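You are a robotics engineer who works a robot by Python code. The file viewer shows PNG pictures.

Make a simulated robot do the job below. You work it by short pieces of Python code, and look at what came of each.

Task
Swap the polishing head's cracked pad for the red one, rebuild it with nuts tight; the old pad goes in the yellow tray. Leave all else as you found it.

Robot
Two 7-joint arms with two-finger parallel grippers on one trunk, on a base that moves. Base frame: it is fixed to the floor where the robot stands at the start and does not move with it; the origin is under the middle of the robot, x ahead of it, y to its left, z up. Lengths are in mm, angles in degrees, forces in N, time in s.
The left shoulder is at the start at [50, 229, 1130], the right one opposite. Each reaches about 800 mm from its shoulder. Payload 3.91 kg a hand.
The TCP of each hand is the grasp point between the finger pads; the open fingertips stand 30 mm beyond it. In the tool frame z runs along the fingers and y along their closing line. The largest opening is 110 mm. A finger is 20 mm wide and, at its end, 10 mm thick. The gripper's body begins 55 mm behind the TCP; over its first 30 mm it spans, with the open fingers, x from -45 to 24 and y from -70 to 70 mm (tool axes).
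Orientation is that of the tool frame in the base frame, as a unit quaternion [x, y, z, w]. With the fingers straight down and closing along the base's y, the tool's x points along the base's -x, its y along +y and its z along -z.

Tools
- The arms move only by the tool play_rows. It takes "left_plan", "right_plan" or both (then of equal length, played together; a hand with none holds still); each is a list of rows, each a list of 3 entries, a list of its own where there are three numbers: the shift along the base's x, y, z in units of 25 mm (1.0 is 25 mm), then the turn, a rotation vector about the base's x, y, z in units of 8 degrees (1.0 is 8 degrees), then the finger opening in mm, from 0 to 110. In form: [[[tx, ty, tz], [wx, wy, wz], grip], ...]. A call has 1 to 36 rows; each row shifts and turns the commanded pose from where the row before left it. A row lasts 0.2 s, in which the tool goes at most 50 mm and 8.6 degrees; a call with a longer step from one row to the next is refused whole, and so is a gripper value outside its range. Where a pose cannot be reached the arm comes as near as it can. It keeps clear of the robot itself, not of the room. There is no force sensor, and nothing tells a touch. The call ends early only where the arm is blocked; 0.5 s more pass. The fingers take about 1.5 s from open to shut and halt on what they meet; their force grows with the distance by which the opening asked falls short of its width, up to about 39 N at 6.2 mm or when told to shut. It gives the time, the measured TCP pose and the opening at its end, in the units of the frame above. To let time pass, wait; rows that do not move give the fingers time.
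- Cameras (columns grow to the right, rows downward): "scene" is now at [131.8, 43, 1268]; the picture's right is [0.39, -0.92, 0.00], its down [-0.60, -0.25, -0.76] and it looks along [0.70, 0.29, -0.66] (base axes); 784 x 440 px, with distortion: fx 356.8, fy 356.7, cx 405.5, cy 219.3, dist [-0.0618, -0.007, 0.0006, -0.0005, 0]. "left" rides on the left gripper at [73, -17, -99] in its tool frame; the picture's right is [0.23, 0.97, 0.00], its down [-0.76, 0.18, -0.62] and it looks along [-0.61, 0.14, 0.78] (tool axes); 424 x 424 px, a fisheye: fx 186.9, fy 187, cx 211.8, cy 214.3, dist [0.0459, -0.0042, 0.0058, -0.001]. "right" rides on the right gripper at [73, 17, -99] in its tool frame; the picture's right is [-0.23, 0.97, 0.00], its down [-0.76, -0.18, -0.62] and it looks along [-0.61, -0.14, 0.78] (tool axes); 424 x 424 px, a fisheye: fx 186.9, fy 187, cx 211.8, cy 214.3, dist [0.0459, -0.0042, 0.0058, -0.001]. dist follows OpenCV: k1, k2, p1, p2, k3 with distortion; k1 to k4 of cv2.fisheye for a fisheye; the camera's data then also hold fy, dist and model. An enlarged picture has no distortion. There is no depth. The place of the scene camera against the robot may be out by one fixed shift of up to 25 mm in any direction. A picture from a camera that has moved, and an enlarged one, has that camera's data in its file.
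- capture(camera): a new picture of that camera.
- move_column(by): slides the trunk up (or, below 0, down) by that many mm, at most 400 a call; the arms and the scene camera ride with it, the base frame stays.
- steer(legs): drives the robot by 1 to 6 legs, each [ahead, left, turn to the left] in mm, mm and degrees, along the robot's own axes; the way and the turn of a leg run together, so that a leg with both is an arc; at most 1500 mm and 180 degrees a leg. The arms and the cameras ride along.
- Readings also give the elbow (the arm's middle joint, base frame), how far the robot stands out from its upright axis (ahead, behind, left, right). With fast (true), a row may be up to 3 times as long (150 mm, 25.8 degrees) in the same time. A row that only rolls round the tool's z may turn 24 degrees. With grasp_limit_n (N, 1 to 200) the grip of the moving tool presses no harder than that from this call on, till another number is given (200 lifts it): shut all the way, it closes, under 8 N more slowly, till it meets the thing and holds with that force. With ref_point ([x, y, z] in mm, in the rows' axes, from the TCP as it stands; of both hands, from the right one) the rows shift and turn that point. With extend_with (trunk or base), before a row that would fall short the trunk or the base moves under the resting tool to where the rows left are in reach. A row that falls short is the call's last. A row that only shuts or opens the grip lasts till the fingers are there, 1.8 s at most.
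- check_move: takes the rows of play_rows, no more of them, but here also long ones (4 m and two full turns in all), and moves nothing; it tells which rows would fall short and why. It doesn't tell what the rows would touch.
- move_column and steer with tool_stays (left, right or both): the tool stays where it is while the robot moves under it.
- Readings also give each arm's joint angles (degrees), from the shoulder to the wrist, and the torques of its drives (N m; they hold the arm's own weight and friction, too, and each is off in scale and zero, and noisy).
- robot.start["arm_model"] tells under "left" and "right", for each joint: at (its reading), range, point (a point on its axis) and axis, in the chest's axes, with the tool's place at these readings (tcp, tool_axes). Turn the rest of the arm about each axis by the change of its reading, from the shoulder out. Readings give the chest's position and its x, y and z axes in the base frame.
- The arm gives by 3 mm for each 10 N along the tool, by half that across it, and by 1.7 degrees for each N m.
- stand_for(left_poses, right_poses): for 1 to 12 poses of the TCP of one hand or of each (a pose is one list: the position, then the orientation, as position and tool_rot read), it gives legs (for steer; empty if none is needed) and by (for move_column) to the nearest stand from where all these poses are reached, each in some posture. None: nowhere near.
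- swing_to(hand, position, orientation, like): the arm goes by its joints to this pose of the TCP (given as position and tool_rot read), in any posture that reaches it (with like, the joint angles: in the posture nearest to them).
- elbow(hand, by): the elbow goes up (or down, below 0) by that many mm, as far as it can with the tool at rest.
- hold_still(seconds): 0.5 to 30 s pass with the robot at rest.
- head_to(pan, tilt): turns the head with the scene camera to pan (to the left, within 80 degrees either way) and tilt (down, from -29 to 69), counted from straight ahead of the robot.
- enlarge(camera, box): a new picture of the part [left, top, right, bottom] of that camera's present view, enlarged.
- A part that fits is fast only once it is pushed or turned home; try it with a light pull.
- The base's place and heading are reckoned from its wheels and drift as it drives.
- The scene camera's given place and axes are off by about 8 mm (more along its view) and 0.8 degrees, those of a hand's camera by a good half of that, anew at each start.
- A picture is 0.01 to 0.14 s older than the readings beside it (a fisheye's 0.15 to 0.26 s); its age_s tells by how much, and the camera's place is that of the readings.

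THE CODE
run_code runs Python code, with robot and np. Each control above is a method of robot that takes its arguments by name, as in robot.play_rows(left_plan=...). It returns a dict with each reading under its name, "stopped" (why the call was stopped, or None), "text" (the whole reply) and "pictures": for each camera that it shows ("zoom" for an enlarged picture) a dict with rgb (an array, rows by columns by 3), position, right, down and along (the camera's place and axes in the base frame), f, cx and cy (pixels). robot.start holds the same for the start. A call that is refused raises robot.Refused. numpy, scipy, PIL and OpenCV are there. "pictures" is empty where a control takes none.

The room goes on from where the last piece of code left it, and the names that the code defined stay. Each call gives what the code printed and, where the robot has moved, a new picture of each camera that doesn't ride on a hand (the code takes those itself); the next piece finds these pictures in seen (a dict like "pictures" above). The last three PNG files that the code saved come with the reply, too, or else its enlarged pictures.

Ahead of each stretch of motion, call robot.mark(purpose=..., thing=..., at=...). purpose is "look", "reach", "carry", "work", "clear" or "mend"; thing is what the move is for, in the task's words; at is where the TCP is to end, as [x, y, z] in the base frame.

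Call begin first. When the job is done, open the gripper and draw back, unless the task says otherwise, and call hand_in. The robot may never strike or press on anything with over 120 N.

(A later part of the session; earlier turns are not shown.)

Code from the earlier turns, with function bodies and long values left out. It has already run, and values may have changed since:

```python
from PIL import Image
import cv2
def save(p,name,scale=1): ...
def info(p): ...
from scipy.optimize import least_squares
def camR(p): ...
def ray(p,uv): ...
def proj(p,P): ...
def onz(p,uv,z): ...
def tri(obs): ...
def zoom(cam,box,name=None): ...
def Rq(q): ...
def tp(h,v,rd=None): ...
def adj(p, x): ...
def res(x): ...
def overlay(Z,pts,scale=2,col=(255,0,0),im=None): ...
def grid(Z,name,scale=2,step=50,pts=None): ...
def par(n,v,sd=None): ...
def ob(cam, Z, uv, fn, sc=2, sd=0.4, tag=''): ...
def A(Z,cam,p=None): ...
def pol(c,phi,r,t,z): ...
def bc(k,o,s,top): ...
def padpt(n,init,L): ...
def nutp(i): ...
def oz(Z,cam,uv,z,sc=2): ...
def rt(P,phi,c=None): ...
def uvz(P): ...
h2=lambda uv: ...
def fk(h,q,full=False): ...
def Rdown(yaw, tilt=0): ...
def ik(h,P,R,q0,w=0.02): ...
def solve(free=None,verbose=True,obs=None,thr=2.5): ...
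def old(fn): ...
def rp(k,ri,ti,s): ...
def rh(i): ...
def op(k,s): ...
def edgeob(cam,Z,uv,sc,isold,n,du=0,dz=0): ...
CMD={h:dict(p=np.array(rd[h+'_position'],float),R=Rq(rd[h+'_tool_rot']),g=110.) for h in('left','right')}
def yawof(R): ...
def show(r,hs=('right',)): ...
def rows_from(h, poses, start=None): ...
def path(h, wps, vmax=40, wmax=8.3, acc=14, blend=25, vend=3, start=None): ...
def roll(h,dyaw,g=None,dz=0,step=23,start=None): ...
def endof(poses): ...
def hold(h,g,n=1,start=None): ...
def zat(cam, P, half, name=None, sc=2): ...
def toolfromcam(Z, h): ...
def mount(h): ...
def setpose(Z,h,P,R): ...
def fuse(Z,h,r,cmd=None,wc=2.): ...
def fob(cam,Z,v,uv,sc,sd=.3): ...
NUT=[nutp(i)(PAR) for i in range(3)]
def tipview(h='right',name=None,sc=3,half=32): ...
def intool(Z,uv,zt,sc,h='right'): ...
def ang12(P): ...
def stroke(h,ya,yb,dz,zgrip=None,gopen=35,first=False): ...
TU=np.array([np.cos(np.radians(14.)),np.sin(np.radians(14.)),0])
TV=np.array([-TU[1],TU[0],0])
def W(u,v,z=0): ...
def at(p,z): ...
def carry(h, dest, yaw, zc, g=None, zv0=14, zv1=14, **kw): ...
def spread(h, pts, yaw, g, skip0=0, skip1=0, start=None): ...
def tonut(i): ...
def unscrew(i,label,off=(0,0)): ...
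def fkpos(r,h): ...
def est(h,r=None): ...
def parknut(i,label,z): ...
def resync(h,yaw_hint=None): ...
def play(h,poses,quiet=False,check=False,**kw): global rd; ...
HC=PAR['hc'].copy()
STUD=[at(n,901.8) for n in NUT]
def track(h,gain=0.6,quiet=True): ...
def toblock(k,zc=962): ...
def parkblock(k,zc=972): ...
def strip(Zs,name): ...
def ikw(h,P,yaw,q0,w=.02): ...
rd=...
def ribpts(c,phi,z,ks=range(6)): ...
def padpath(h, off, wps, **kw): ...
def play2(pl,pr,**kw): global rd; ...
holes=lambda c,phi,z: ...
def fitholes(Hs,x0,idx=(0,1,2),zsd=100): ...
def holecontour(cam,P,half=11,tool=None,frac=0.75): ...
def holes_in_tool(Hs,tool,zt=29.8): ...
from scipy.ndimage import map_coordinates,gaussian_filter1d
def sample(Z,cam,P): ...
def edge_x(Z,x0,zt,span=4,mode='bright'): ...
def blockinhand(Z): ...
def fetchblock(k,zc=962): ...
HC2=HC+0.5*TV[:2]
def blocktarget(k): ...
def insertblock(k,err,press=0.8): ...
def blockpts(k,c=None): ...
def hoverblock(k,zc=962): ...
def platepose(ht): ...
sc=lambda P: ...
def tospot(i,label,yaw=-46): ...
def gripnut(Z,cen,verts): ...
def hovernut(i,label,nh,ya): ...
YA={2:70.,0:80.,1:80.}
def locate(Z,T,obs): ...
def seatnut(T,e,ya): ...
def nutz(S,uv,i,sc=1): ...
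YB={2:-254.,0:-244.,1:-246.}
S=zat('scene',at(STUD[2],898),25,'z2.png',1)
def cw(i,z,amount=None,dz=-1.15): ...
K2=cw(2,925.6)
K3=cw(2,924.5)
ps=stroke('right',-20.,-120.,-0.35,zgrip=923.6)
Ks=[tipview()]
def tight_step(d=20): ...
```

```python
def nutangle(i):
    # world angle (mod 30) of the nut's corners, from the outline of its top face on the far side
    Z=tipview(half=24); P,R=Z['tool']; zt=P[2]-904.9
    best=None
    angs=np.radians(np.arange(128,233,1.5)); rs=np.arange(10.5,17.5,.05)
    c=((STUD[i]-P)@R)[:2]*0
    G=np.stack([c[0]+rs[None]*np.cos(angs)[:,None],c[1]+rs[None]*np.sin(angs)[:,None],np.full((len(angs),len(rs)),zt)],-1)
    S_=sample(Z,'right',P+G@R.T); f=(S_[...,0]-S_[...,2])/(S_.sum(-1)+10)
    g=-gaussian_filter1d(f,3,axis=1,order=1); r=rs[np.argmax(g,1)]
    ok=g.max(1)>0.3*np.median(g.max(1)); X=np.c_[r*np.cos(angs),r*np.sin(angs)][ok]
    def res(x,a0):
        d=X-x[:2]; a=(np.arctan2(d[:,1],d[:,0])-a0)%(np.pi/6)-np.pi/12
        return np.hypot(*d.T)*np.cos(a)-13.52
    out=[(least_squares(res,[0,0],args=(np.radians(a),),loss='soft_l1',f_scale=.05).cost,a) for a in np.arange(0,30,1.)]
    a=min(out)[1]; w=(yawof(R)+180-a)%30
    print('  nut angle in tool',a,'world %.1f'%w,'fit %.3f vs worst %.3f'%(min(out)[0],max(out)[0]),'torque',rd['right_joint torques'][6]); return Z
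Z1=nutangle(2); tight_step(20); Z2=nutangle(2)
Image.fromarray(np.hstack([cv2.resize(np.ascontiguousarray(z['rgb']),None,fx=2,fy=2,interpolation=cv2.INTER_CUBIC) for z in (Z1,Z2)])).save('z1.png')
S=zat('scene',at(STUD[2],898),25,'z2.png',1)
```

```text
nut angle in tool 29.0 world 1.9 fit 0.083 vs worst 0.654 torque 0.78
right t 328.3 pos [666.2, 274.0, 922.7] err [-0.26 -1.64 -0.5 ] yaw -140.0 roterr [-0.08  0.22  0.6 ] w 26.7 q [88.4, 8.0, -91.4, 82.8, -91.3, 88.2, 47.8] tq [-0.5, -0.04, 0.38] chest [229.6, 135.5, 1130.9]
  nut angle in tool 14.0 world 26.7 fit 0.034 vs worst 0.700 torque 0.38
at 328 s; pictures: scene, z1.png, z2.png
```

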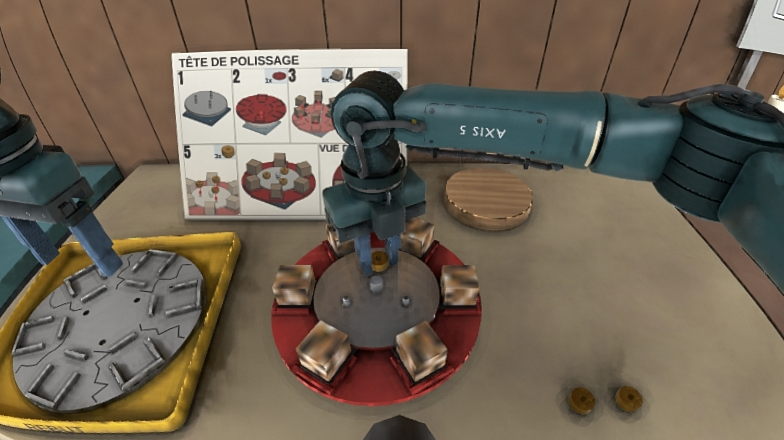

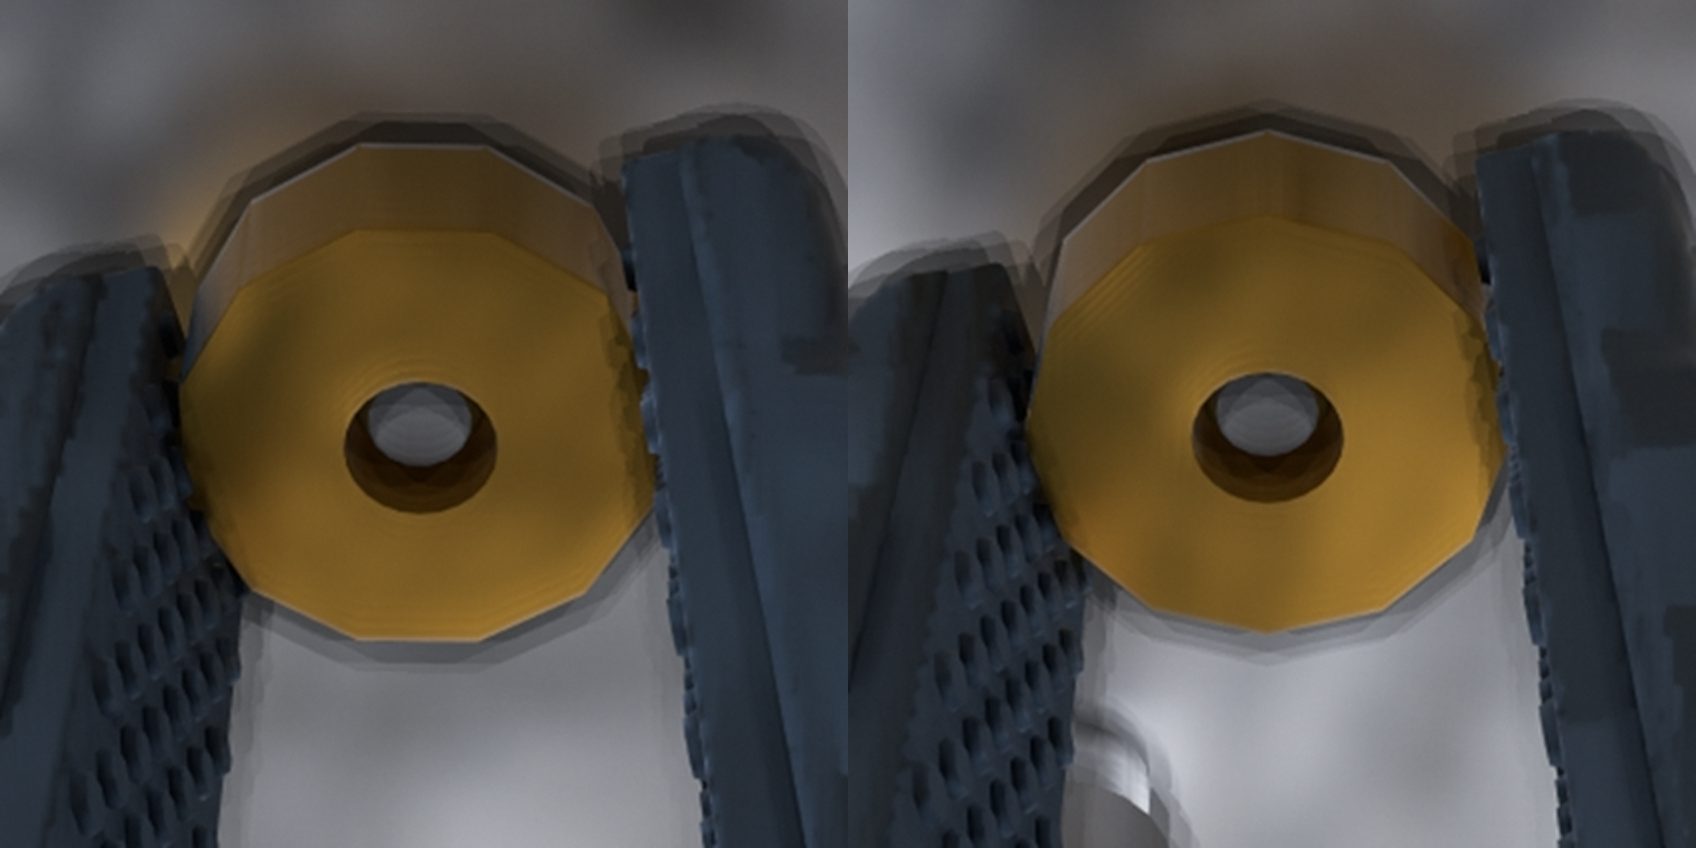

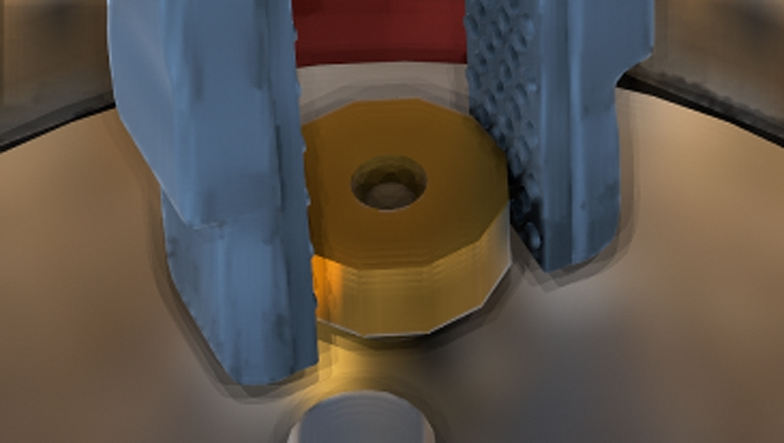

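```python
robot.mark(purpose='work',thing='first nut',at=CMD['right']['p'].tolist())
Z=nutangle(2)
tight_step(20)
Z=nutangle(2)
grid(Z,'z1.png',2)
print(rd['right_joint torques'], rd['right_opening'] if 'right_opening' in rd else [k for k in rd])
```

```text
nut angle in tool 14.0 world 26.7 fit 0.031 vs worst 0.716 torque 0.38
right t 329.0 pos [665.8, 275.1, 922.4] err [-0.66 -0.54 -0.75] yaw -160.0 roterr [ 0.27 -0.19  1.32] w 25.6 q [88.3, 8.2, -91.2, 83.3, -91.7, 88.1, 67.5] tq [-0.01, 0.27, 0.84] chest [229.9, 135.7, 1130.8]
  nut angle in tool 23.0 world 28.3 fit 0.026 vs worst 0.659 torque 0.84
[17.11, 1.96, 6.02, 0.21, -0.01, 0.27, 0.84] ['stopped', 'text', 't', 'left_position', 'left_tool_rot', 'left_gripper_width', 'left_joint angles', 'left_joint torques', 'left_elbow', 'right_position', 'right_tool_rot', 'right_gripper_width', 'right_joint angles', 'right_joint torques', 'right_elbow', "right joints allow a turn about the tool's z of", 'trunk travel left (down, up)', 'robot x, y, heading', 'stands out', 'chest position', 'chest axes', 'head pan, tilt', 'pictures']
at 329 s; pictures: scene, z1.png
```

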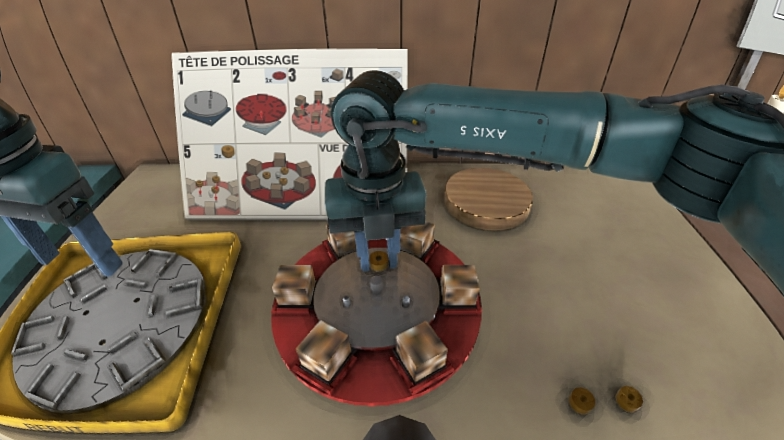

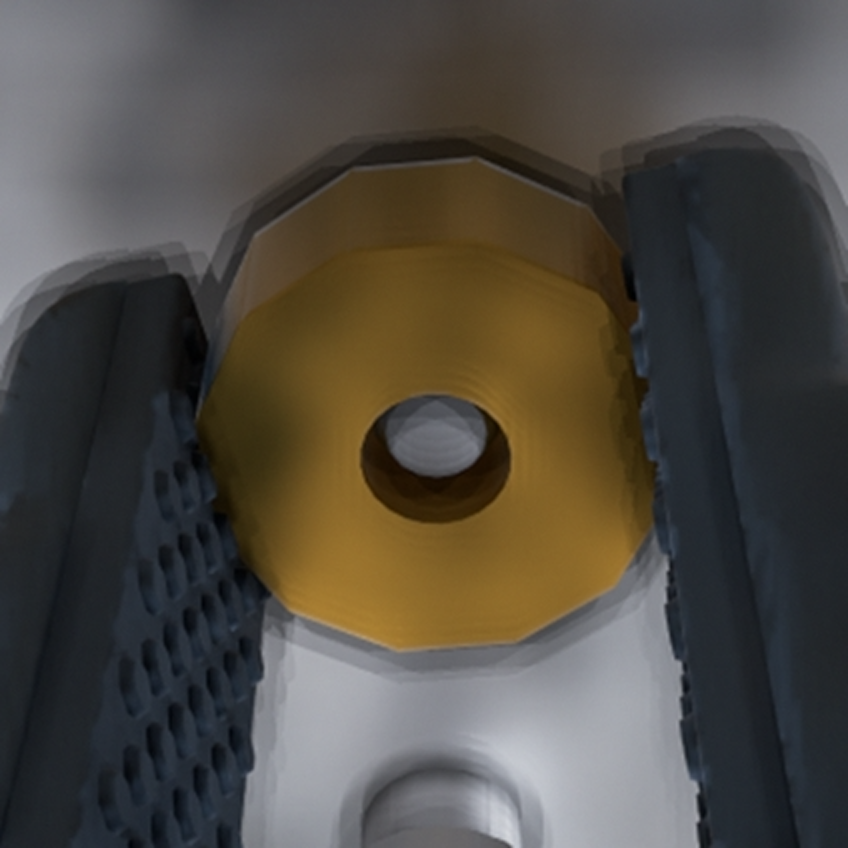

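```python
robot.mark(purpose='clear',thing='first nut',at=at(CMD['right']['p'],964).tolist())
play('right',hold('right',36,1)); track('right',0.4)
NZ=tospot(0,'second nut')
```

```text
right t 329.5 pos [666.5, 274.3, 922.3] err [ 0.04 -1.34 -0.85] yaw -160.0 roterr [-0.17 -0.38  0.39] w 35.6 q [88.4, 8.1, -91.3, 83.1, -91.8, 88.4, 68.5] tq [-0.11, -0.06, 0.3] chest [229.8, 135.4, 1130.8]
right t 333.6 pos [567.8, -0.6, 873.7] err [-0.26 -1.85 -0.3 ] yaw -46.0 roterr [ 0.21 -0.09  0.35] w 35.6 q [79.7, 63.2, -94.8, 138.3, -103.7, 84.1, -44.7] tq [-0.21, -0.2, 0.26] chest [229.3, 136.8, 1127.4]
  est err: reading [-0.26 -1.85 -0.3 ] cam [ 0.14 -0.53 -1.65] fk [-0.89 -0.45 -1.21]
at 334 s; pictures: scene, z1.png
```

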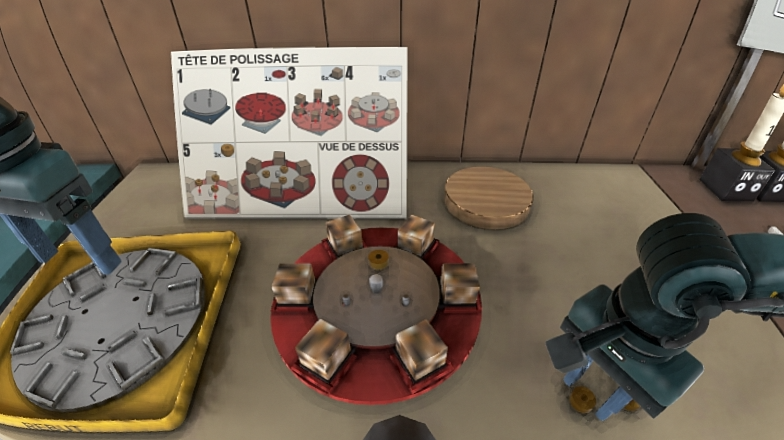

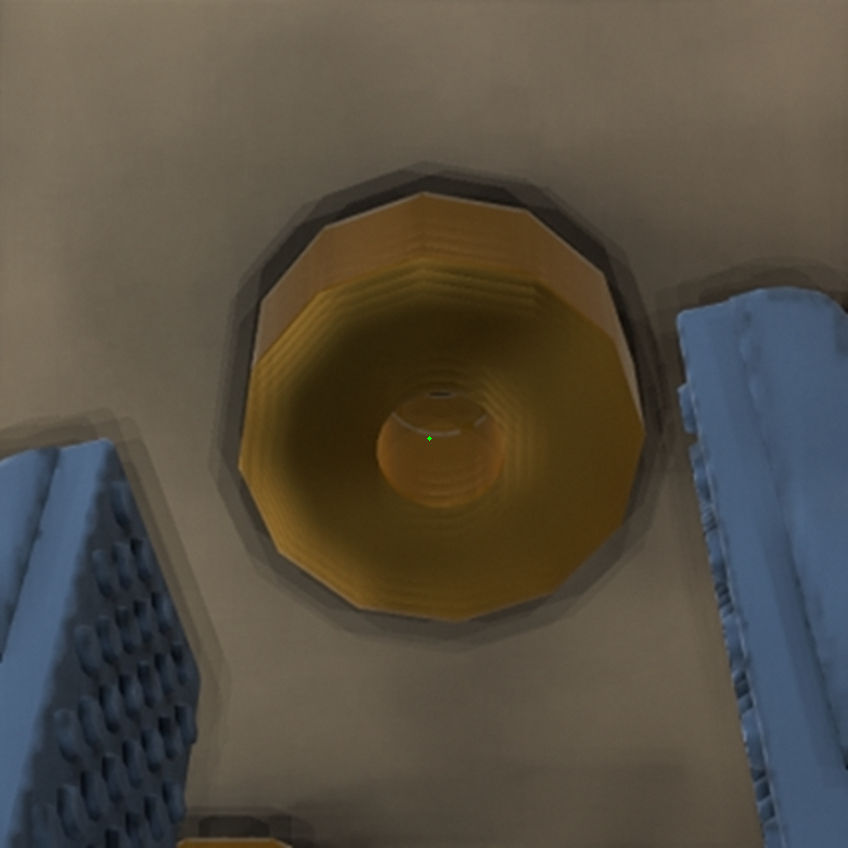

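```python
NG=gripnut(NZ,(440,448),[(240,466),(277,552),(358,607),(459,620),(555,593),(624,524),(645,433),(254,366),(322,294),(421,264),(529,281)])
print(rd['right_gripper_width'])
```

```text
nut [569.11   0.95 835.5 ] radii [13.95 14.28 14.22 14.12 14.41 14.38 14.16 13.94 13.72 13.45 13.54] yaw -39.04586216162545
right t 335.4 pos [568.1, 0.9, 854.0] err [-1.01 -0.05 -0.9 ] yaw -39.0 roterr [ 0.11 -0.04  0.25] w 26.9 q [77.4, 62.4, -96.7, 136.9, -107.2, 82.1, -51.5] tq [-0.09, -0.15, 0.22] chest [229.3, 136.7, 1127.4]
26.9
at 335 s; pictures: scene, z1.png
```

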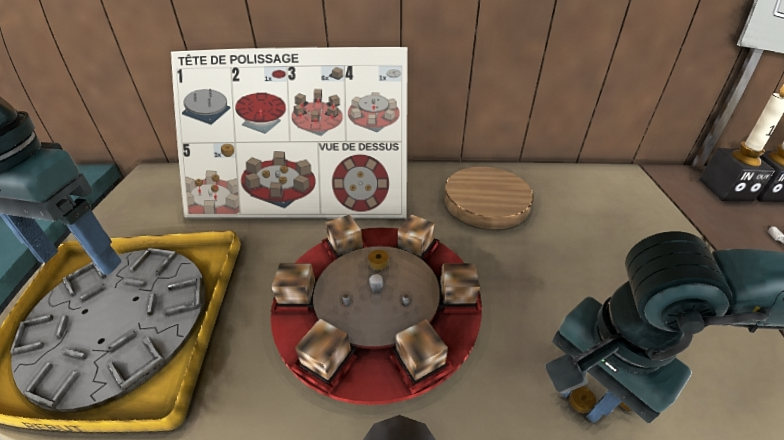

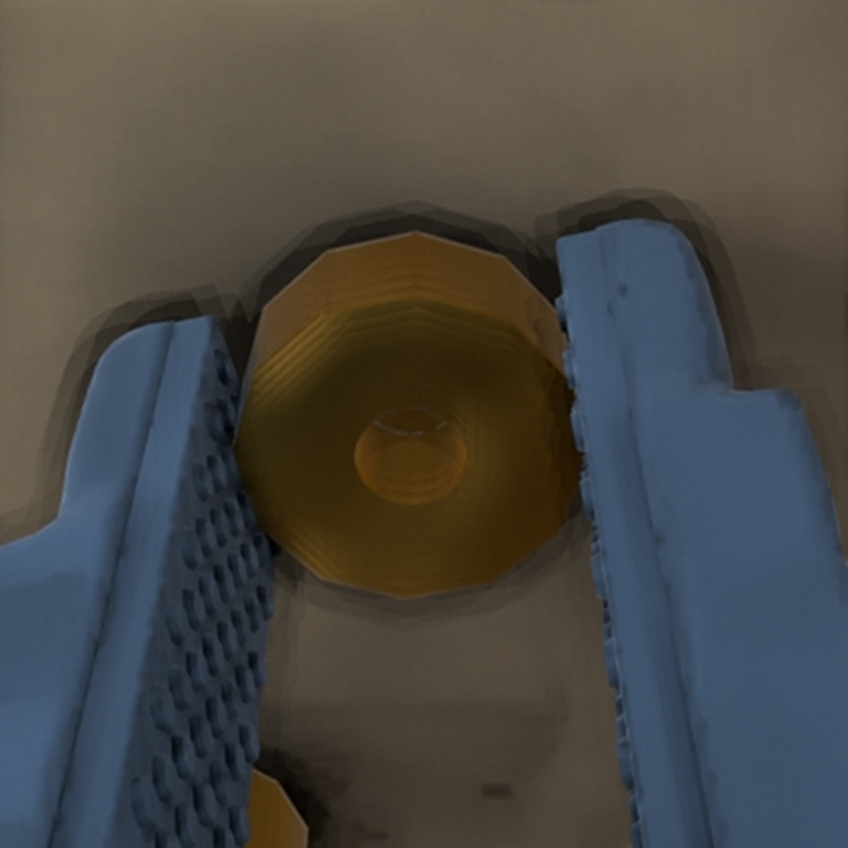

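```python
nh=intool(NG,[(410.5,456)],19.4,2)[0]; print('nut in hand',nh)
track('right',0.4)
Z,S,T=hovernut(0,'second nut',nh,YA[0])
```

```text
nut in hand [-1.29 -0.23 19.4 ]
right t 339.7 pos [596.1, 295.8, 943.0] err [-0.44  1.18  0.7 ] yaw 80.0 roterr [-0.18 -0.15  0.18] w 26.9 q [89.4, 3.8, -88.6, 91.4, -90.8, 91.5, -158.9] tq [-0.1, -0.07, 0.29] chest [229.3, 136.7, 1127.9]
  est err: reading [-0.44  1.18  0.7 ] cam [-0.86  0.48  0.01] fk [-0.64  1.97 -0.15]
readings - hover [-0.65  0.83  0.36]
at 340 s; pictures: scene, z1.png, z2.png
```

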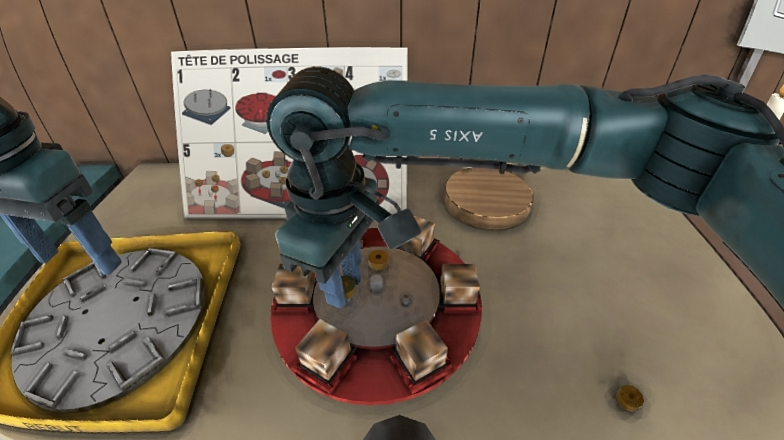

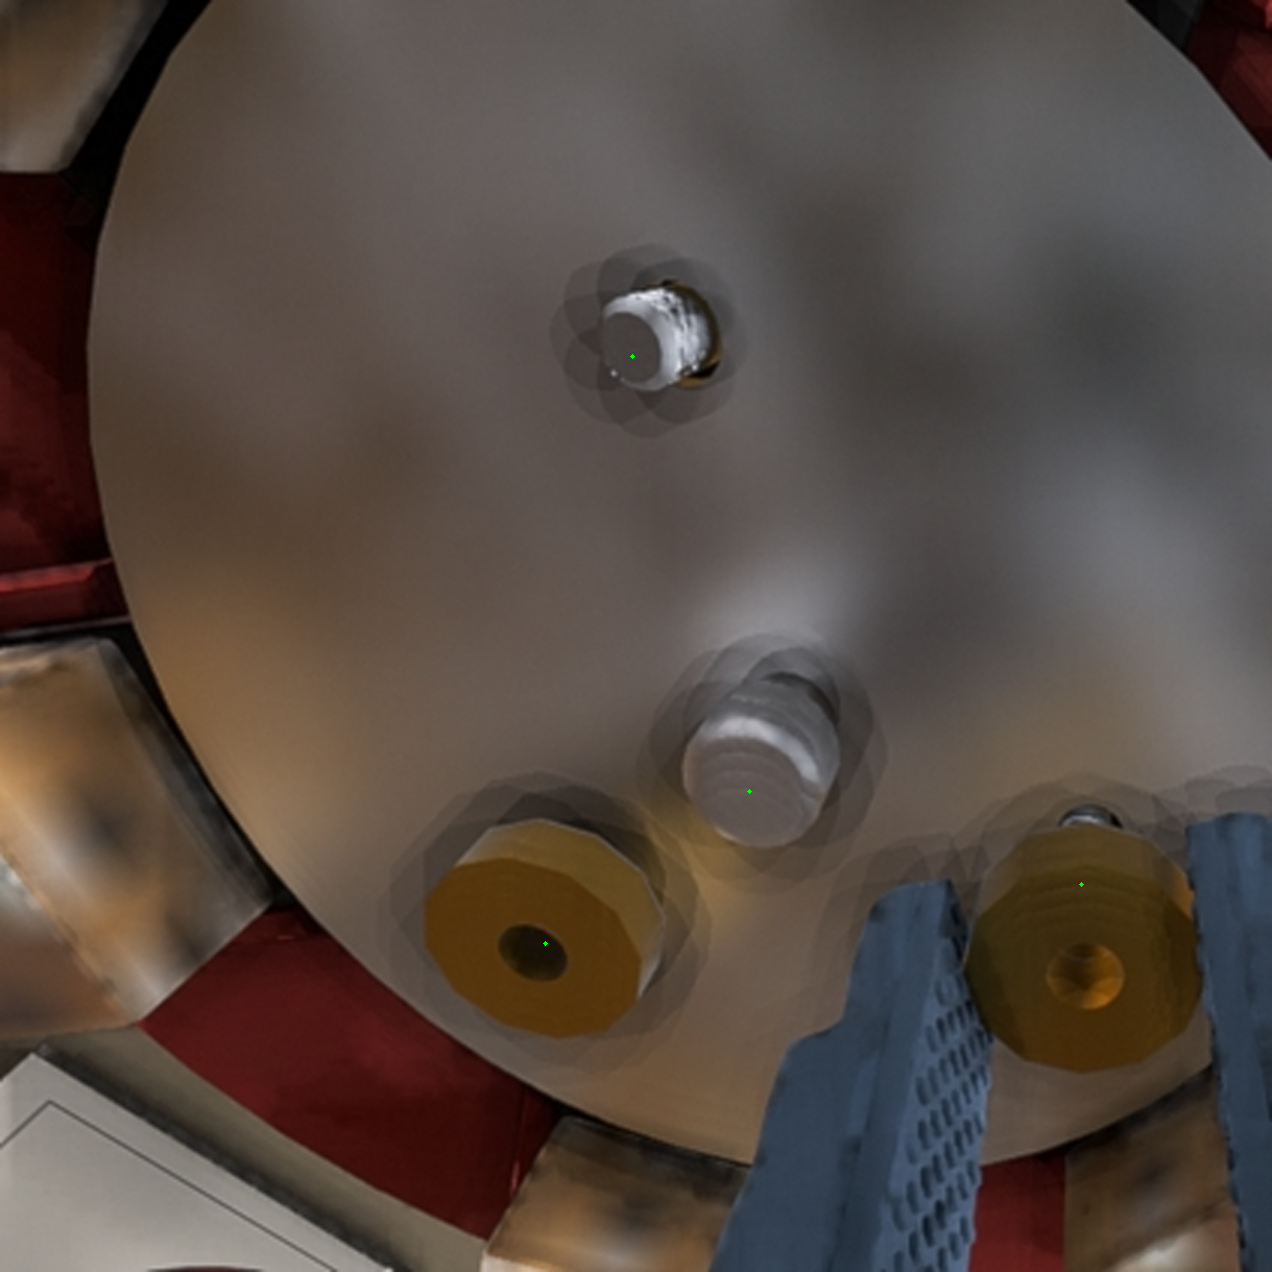

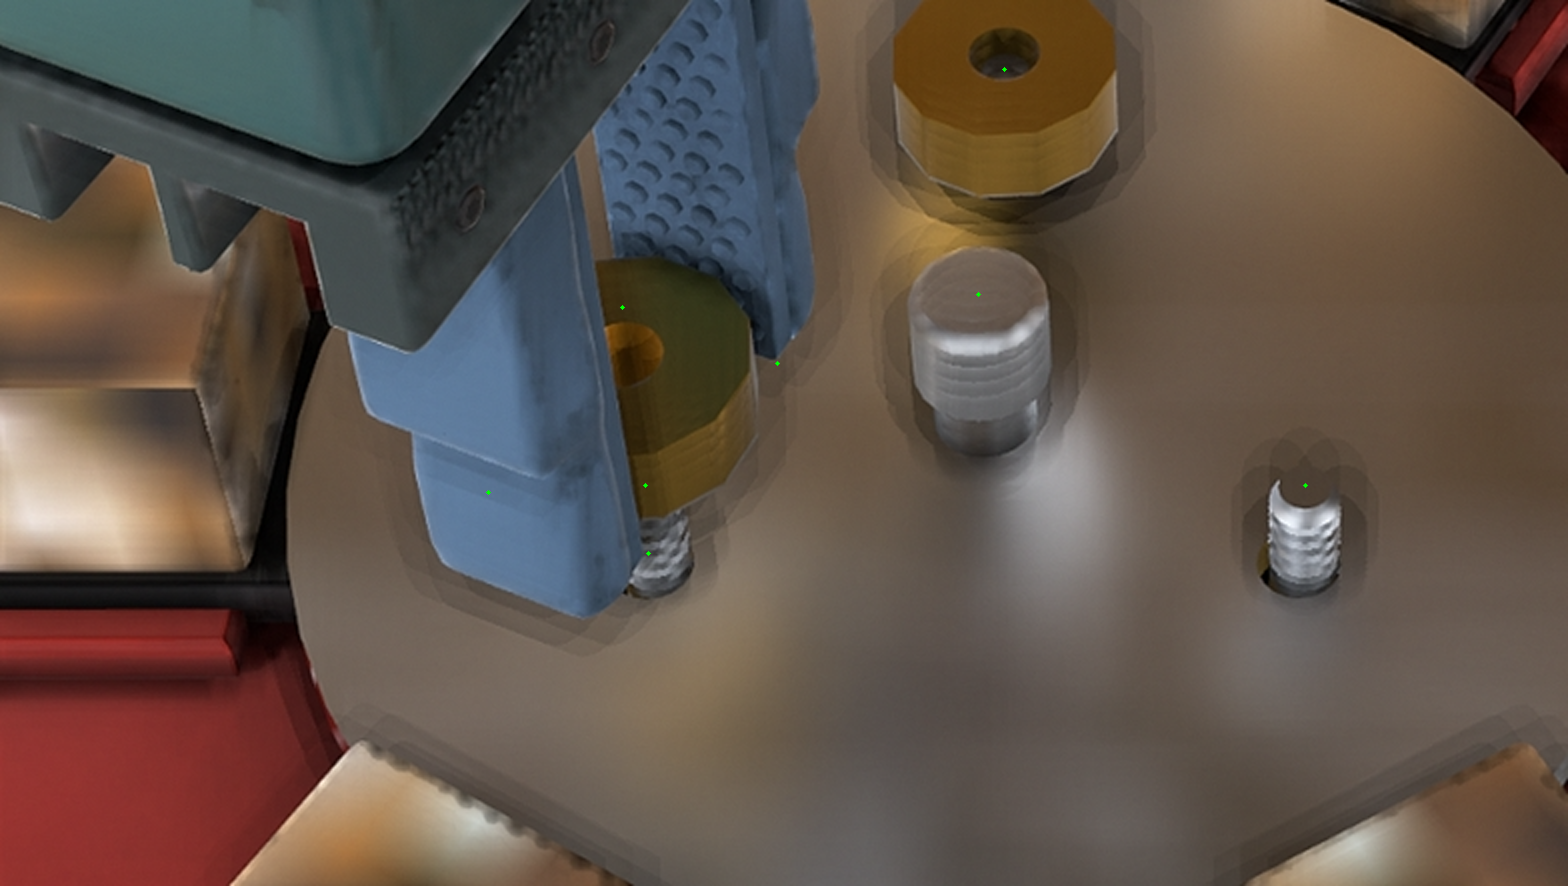

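```python
e1=locate(Z,T,{1:(631,345)})
d2=oz(Z,'right',[(532.5,952.5)],904.8,3)[0]-NUT[2]; print('nut2',d2)
dk=oz(Z,'right',[(751,794)],909.2,3)[0]-at(HC2,909.2); print('knob',dk)
print('nut in hand now',intool(Z,[(1085,976)],19.4,3)[0])
print('far nut top z',nutz(S,(1004,53),2,2))
```

```text
studs seen - model [[-0.49 -0.77]]
hand error [-0.16  1.6   0.36]
nut2 [ 0.27 -0.55  0.02]
knob [0.04 0.4  0.  ]
nut in hand now [-1.23 -0.35 19.4 ]
far nut top z 904.5540151138428
at 340 s; pictures: none, as the robot has not moved
```

```python
e=np.array([-0.5,1.4,0.3])
Zs=seatnut(T,e,YA[0])
S=zat('scene',at(STUD[0],900),35,'z2.png',2)
```

```text
right t 341.8 pos [597.1, 292.8, 935.6] err [ 0.56 -1.82  9.  ] yaw 80.0 roterr [ 0.16 -0.01  0.18] w 26.9 q [88.6, 4.2, -89.1, 91.5, -91.4, 90.8, -159.3] tq [-0.26, -0.46, 0.21] chest [229.8, 136.1, 1129.5]
  est err: reading [ 0.56 -1.82  9.  ] cam [ 0.21 -1.16 10.  ] fk [ 1.32  0.04 10.07]
at 342 s; pictures: scene, z1.png, z2.png
```

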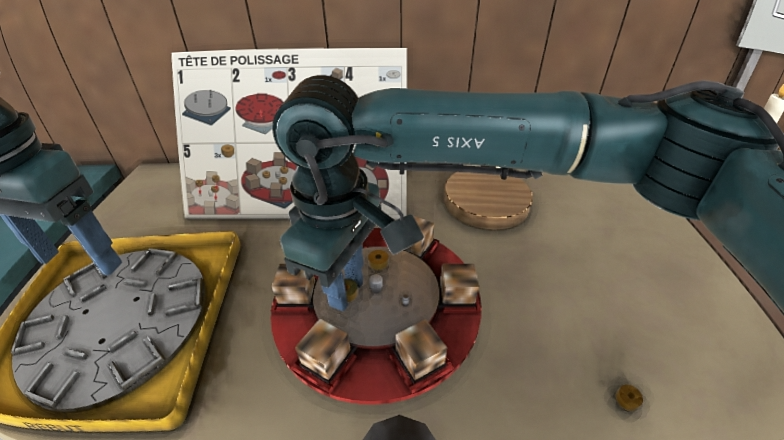

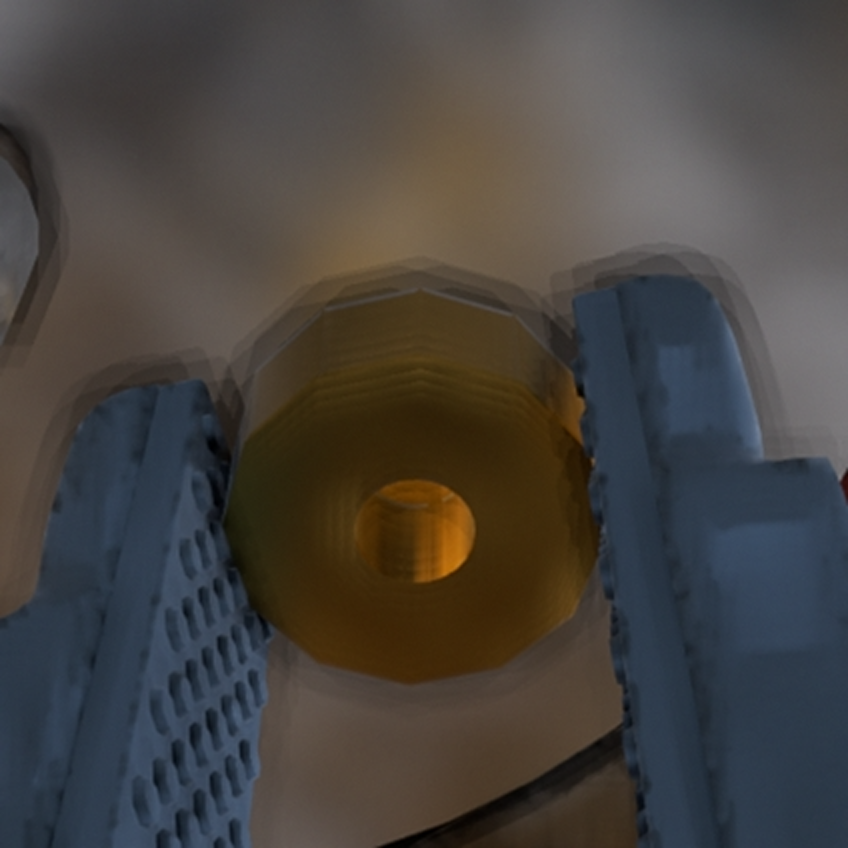

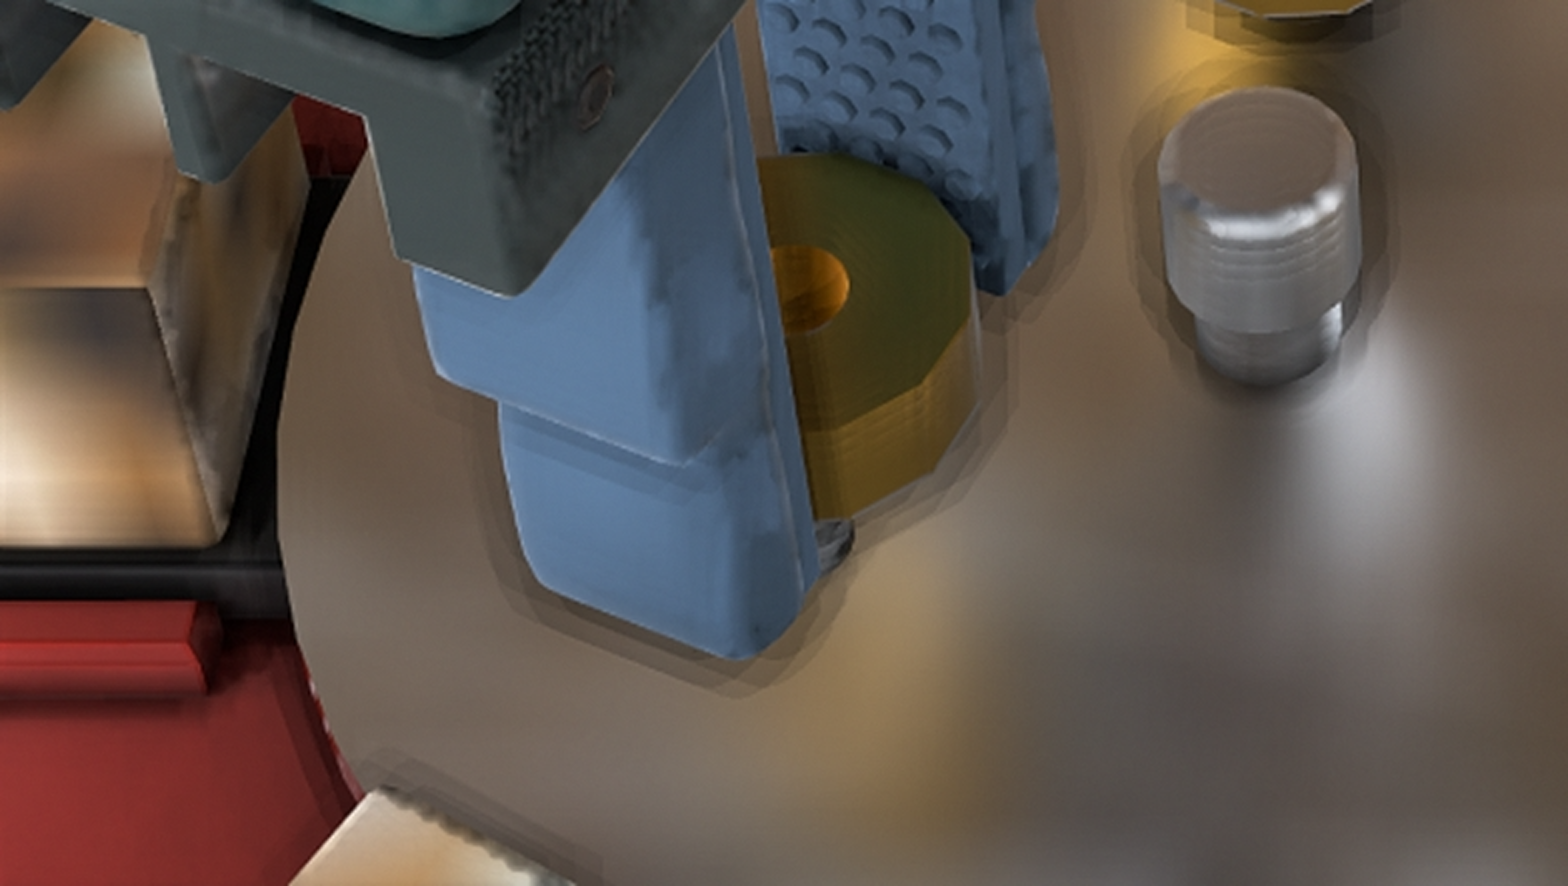

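```python
Z=zat('right',at(HC,900),66); fuse(Z,'right',rd,None)
Image.fromarray(overlay(A(Z,'right'),STUD+[at(HC2,909.2)],3,(0,255,0))).save('z1.png')
print(Z['tool'][0], T, CMD['right']['p'])
```

```text
[596.92 293.13 936.1 ] [596.54 294.62 942.3 ] [596.54 294.62 926.6 ]
at 342 s; pictures: z1.png
```

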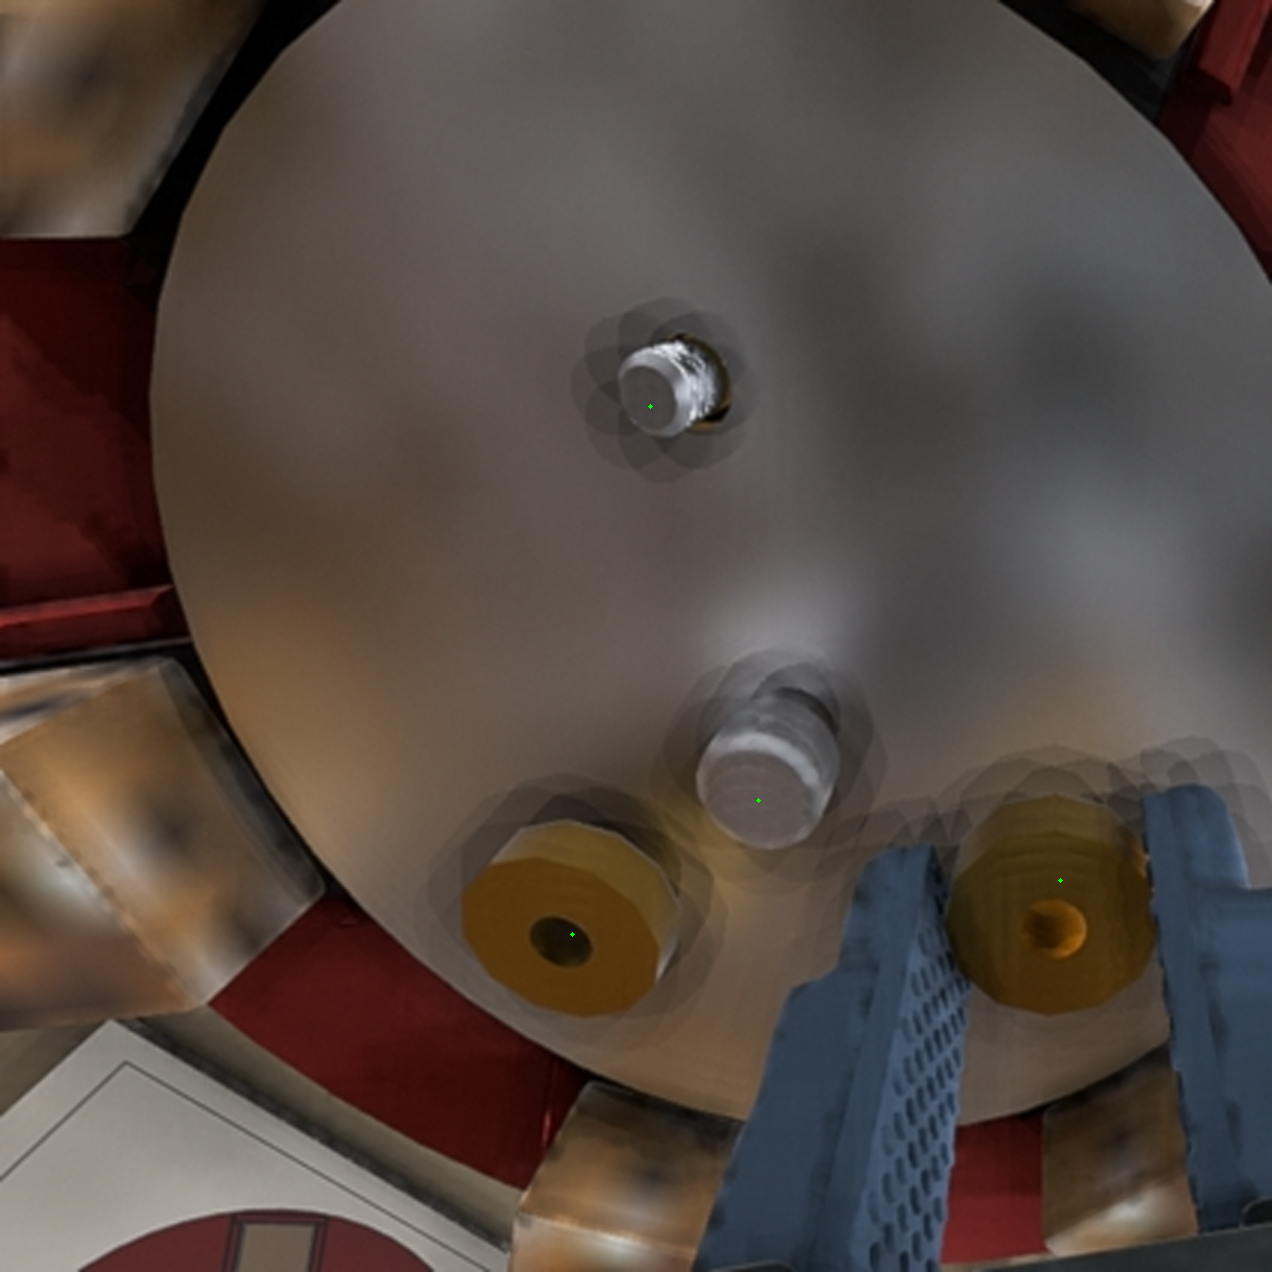

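```python
d1=oz(Z,'right',[(647,396)],901.8,3)[0]-STUD[1]
d2=oz(Z,'right',[(561,941.5)],904.8,3)[0]-NUT[2]
dk=oz(Z,'right',[(758,800)],909.2,3)[0]-at(HC2,909.2)
print(d1,d2,dk)
for zt in (19.4,18.5,17.5):
    n=intool(Z,[(1054,928.5)],zt,3)[0]; P,R=Z['tool']; print(zt,n,P+R@n,P+R@n-STUD[0])
print(R)
# scene view: nut axis vs stud
S=zat('scene',at(STUD[0],900),28); Image.fromarray(overlay(A(S,'scene'),[STUD[0],at(STUD[0],888.8),P+R@intool(Z,[(1054,928.5)],19.4,3)[0]],2,(0,255,0))).save('z2.png')
Zt=zat('right',P+R@[0,0,22],20); fuse(Zt,'right',rd,None); 
im=overlay(A(Zt,'right'),[STUD[0]],2,(0,255,0)); Image.fromarray(im).save('z1.png')
```

```text
[-0.24 -0.91  0.  ] [-0.   -0.68  0.02] [0.06 0.   0.  ]
19.4 [-1.17 -0.01 19.4 ] [597.18 294.3  916.7 ] [ 0.19 -1.55 14.9 ]
18.5 [-0.62  0.13 18.5 ] [596.95 293.77 917.6 ] [-0.04 -2.08 15.8 ]
17.5 [-0.    0.28 17.5 ] [596.69 293.19 918.6 ] [-0.3  -2.66 16.8 ]
[[-0.17 -0.99  0.  ]
 [-0.99  0.17  0.  ]
 [-0.   -0.   -1.  ]]
at 342 s; pictures: z2.png, z1.png
```

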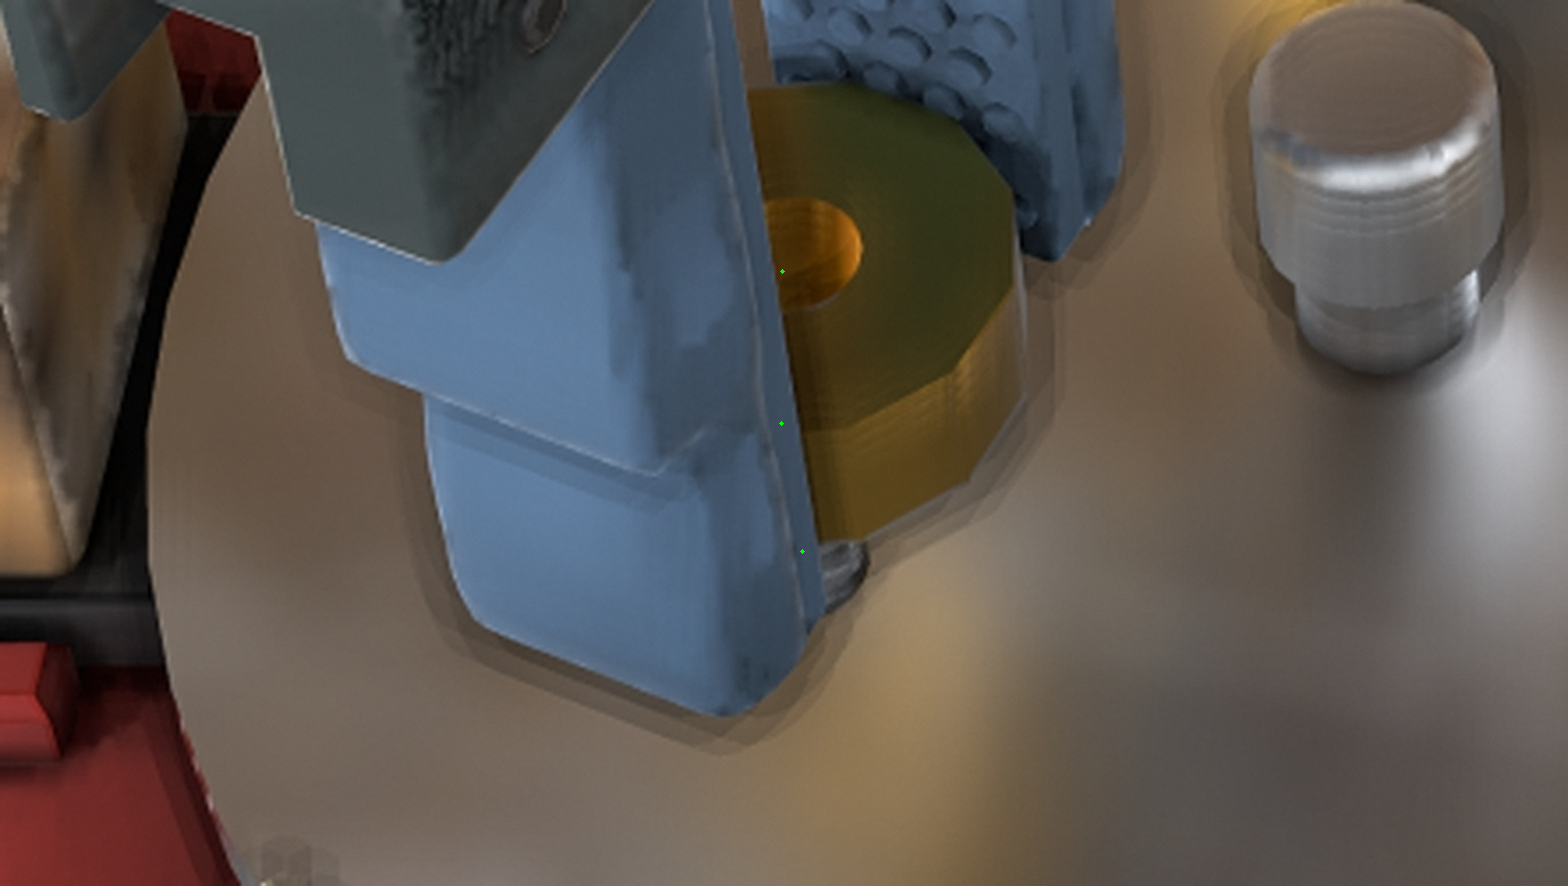

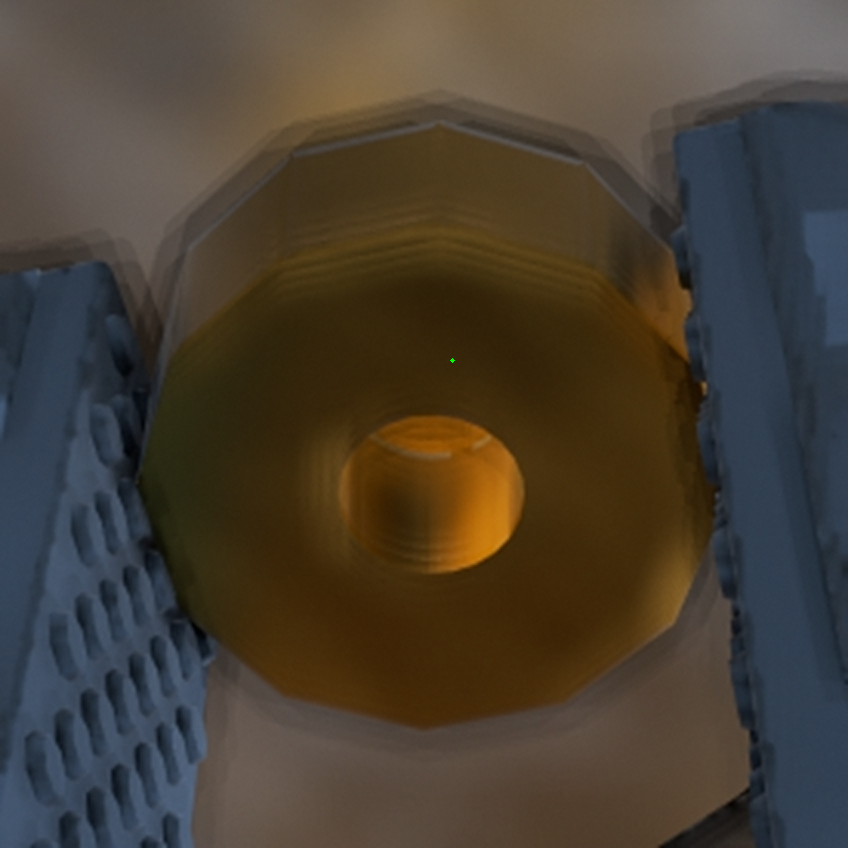

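```python
print(TU,TV)
T2=T+np.r_[(2.0*np.array(TV)[:2]-0.3*np.array(TU)[:2]),0]
robot.mark(purpose='mend',thing='second nut',at=at(T2,938.5).tolist())
ps=[(at(T,931),80,0),(at(T,936),80,0),(at(T2,938.5),80,0)]
play('right',ps+[ps[-1]]*2); est('right')
Z=zat('right',at(HC,900),66); fuse(Z,'right',rd,None); print(Z['tool'][0])
Image.fromarray(overlay(A(Z,'right'),STUD+[at(HC2,909.2)],3,(0,255,0))).save('z1.png')
S=zat('scene',at(STUD[0],900),28); Image.fromarray(overlay(A(S,'scene'),[STUD[0],at(STUD[0],888.8),at(STUD[0],920)],2,(0,255,0))).save('z2.png')
```

```text
[0.97 0.24 0.  ] [-0.24  0.97  0.  ]
right t 342.9 pos [595.4, 295.4, 940.4] err [-0.36 -1.09  1.9 ] yaw 80.0 roterr [-0.24  0.1   0.18] w 26.9 q [89.0, 3.7, -88.8, 91.2, -90.8, 91.3, -159.1] tq [-0.16, -0.06, 0.23] chest [229.8, 136.1, 1129.2]
  est err: reading [-0.36 -1.09  1.9 ] cam [ 0.89 -0.59  0.07] fk [-0.31 -0.2   1.38]
[596.03 295.65 939.48]
at 343 s; pictures: scene, z1.png, z2.png
```

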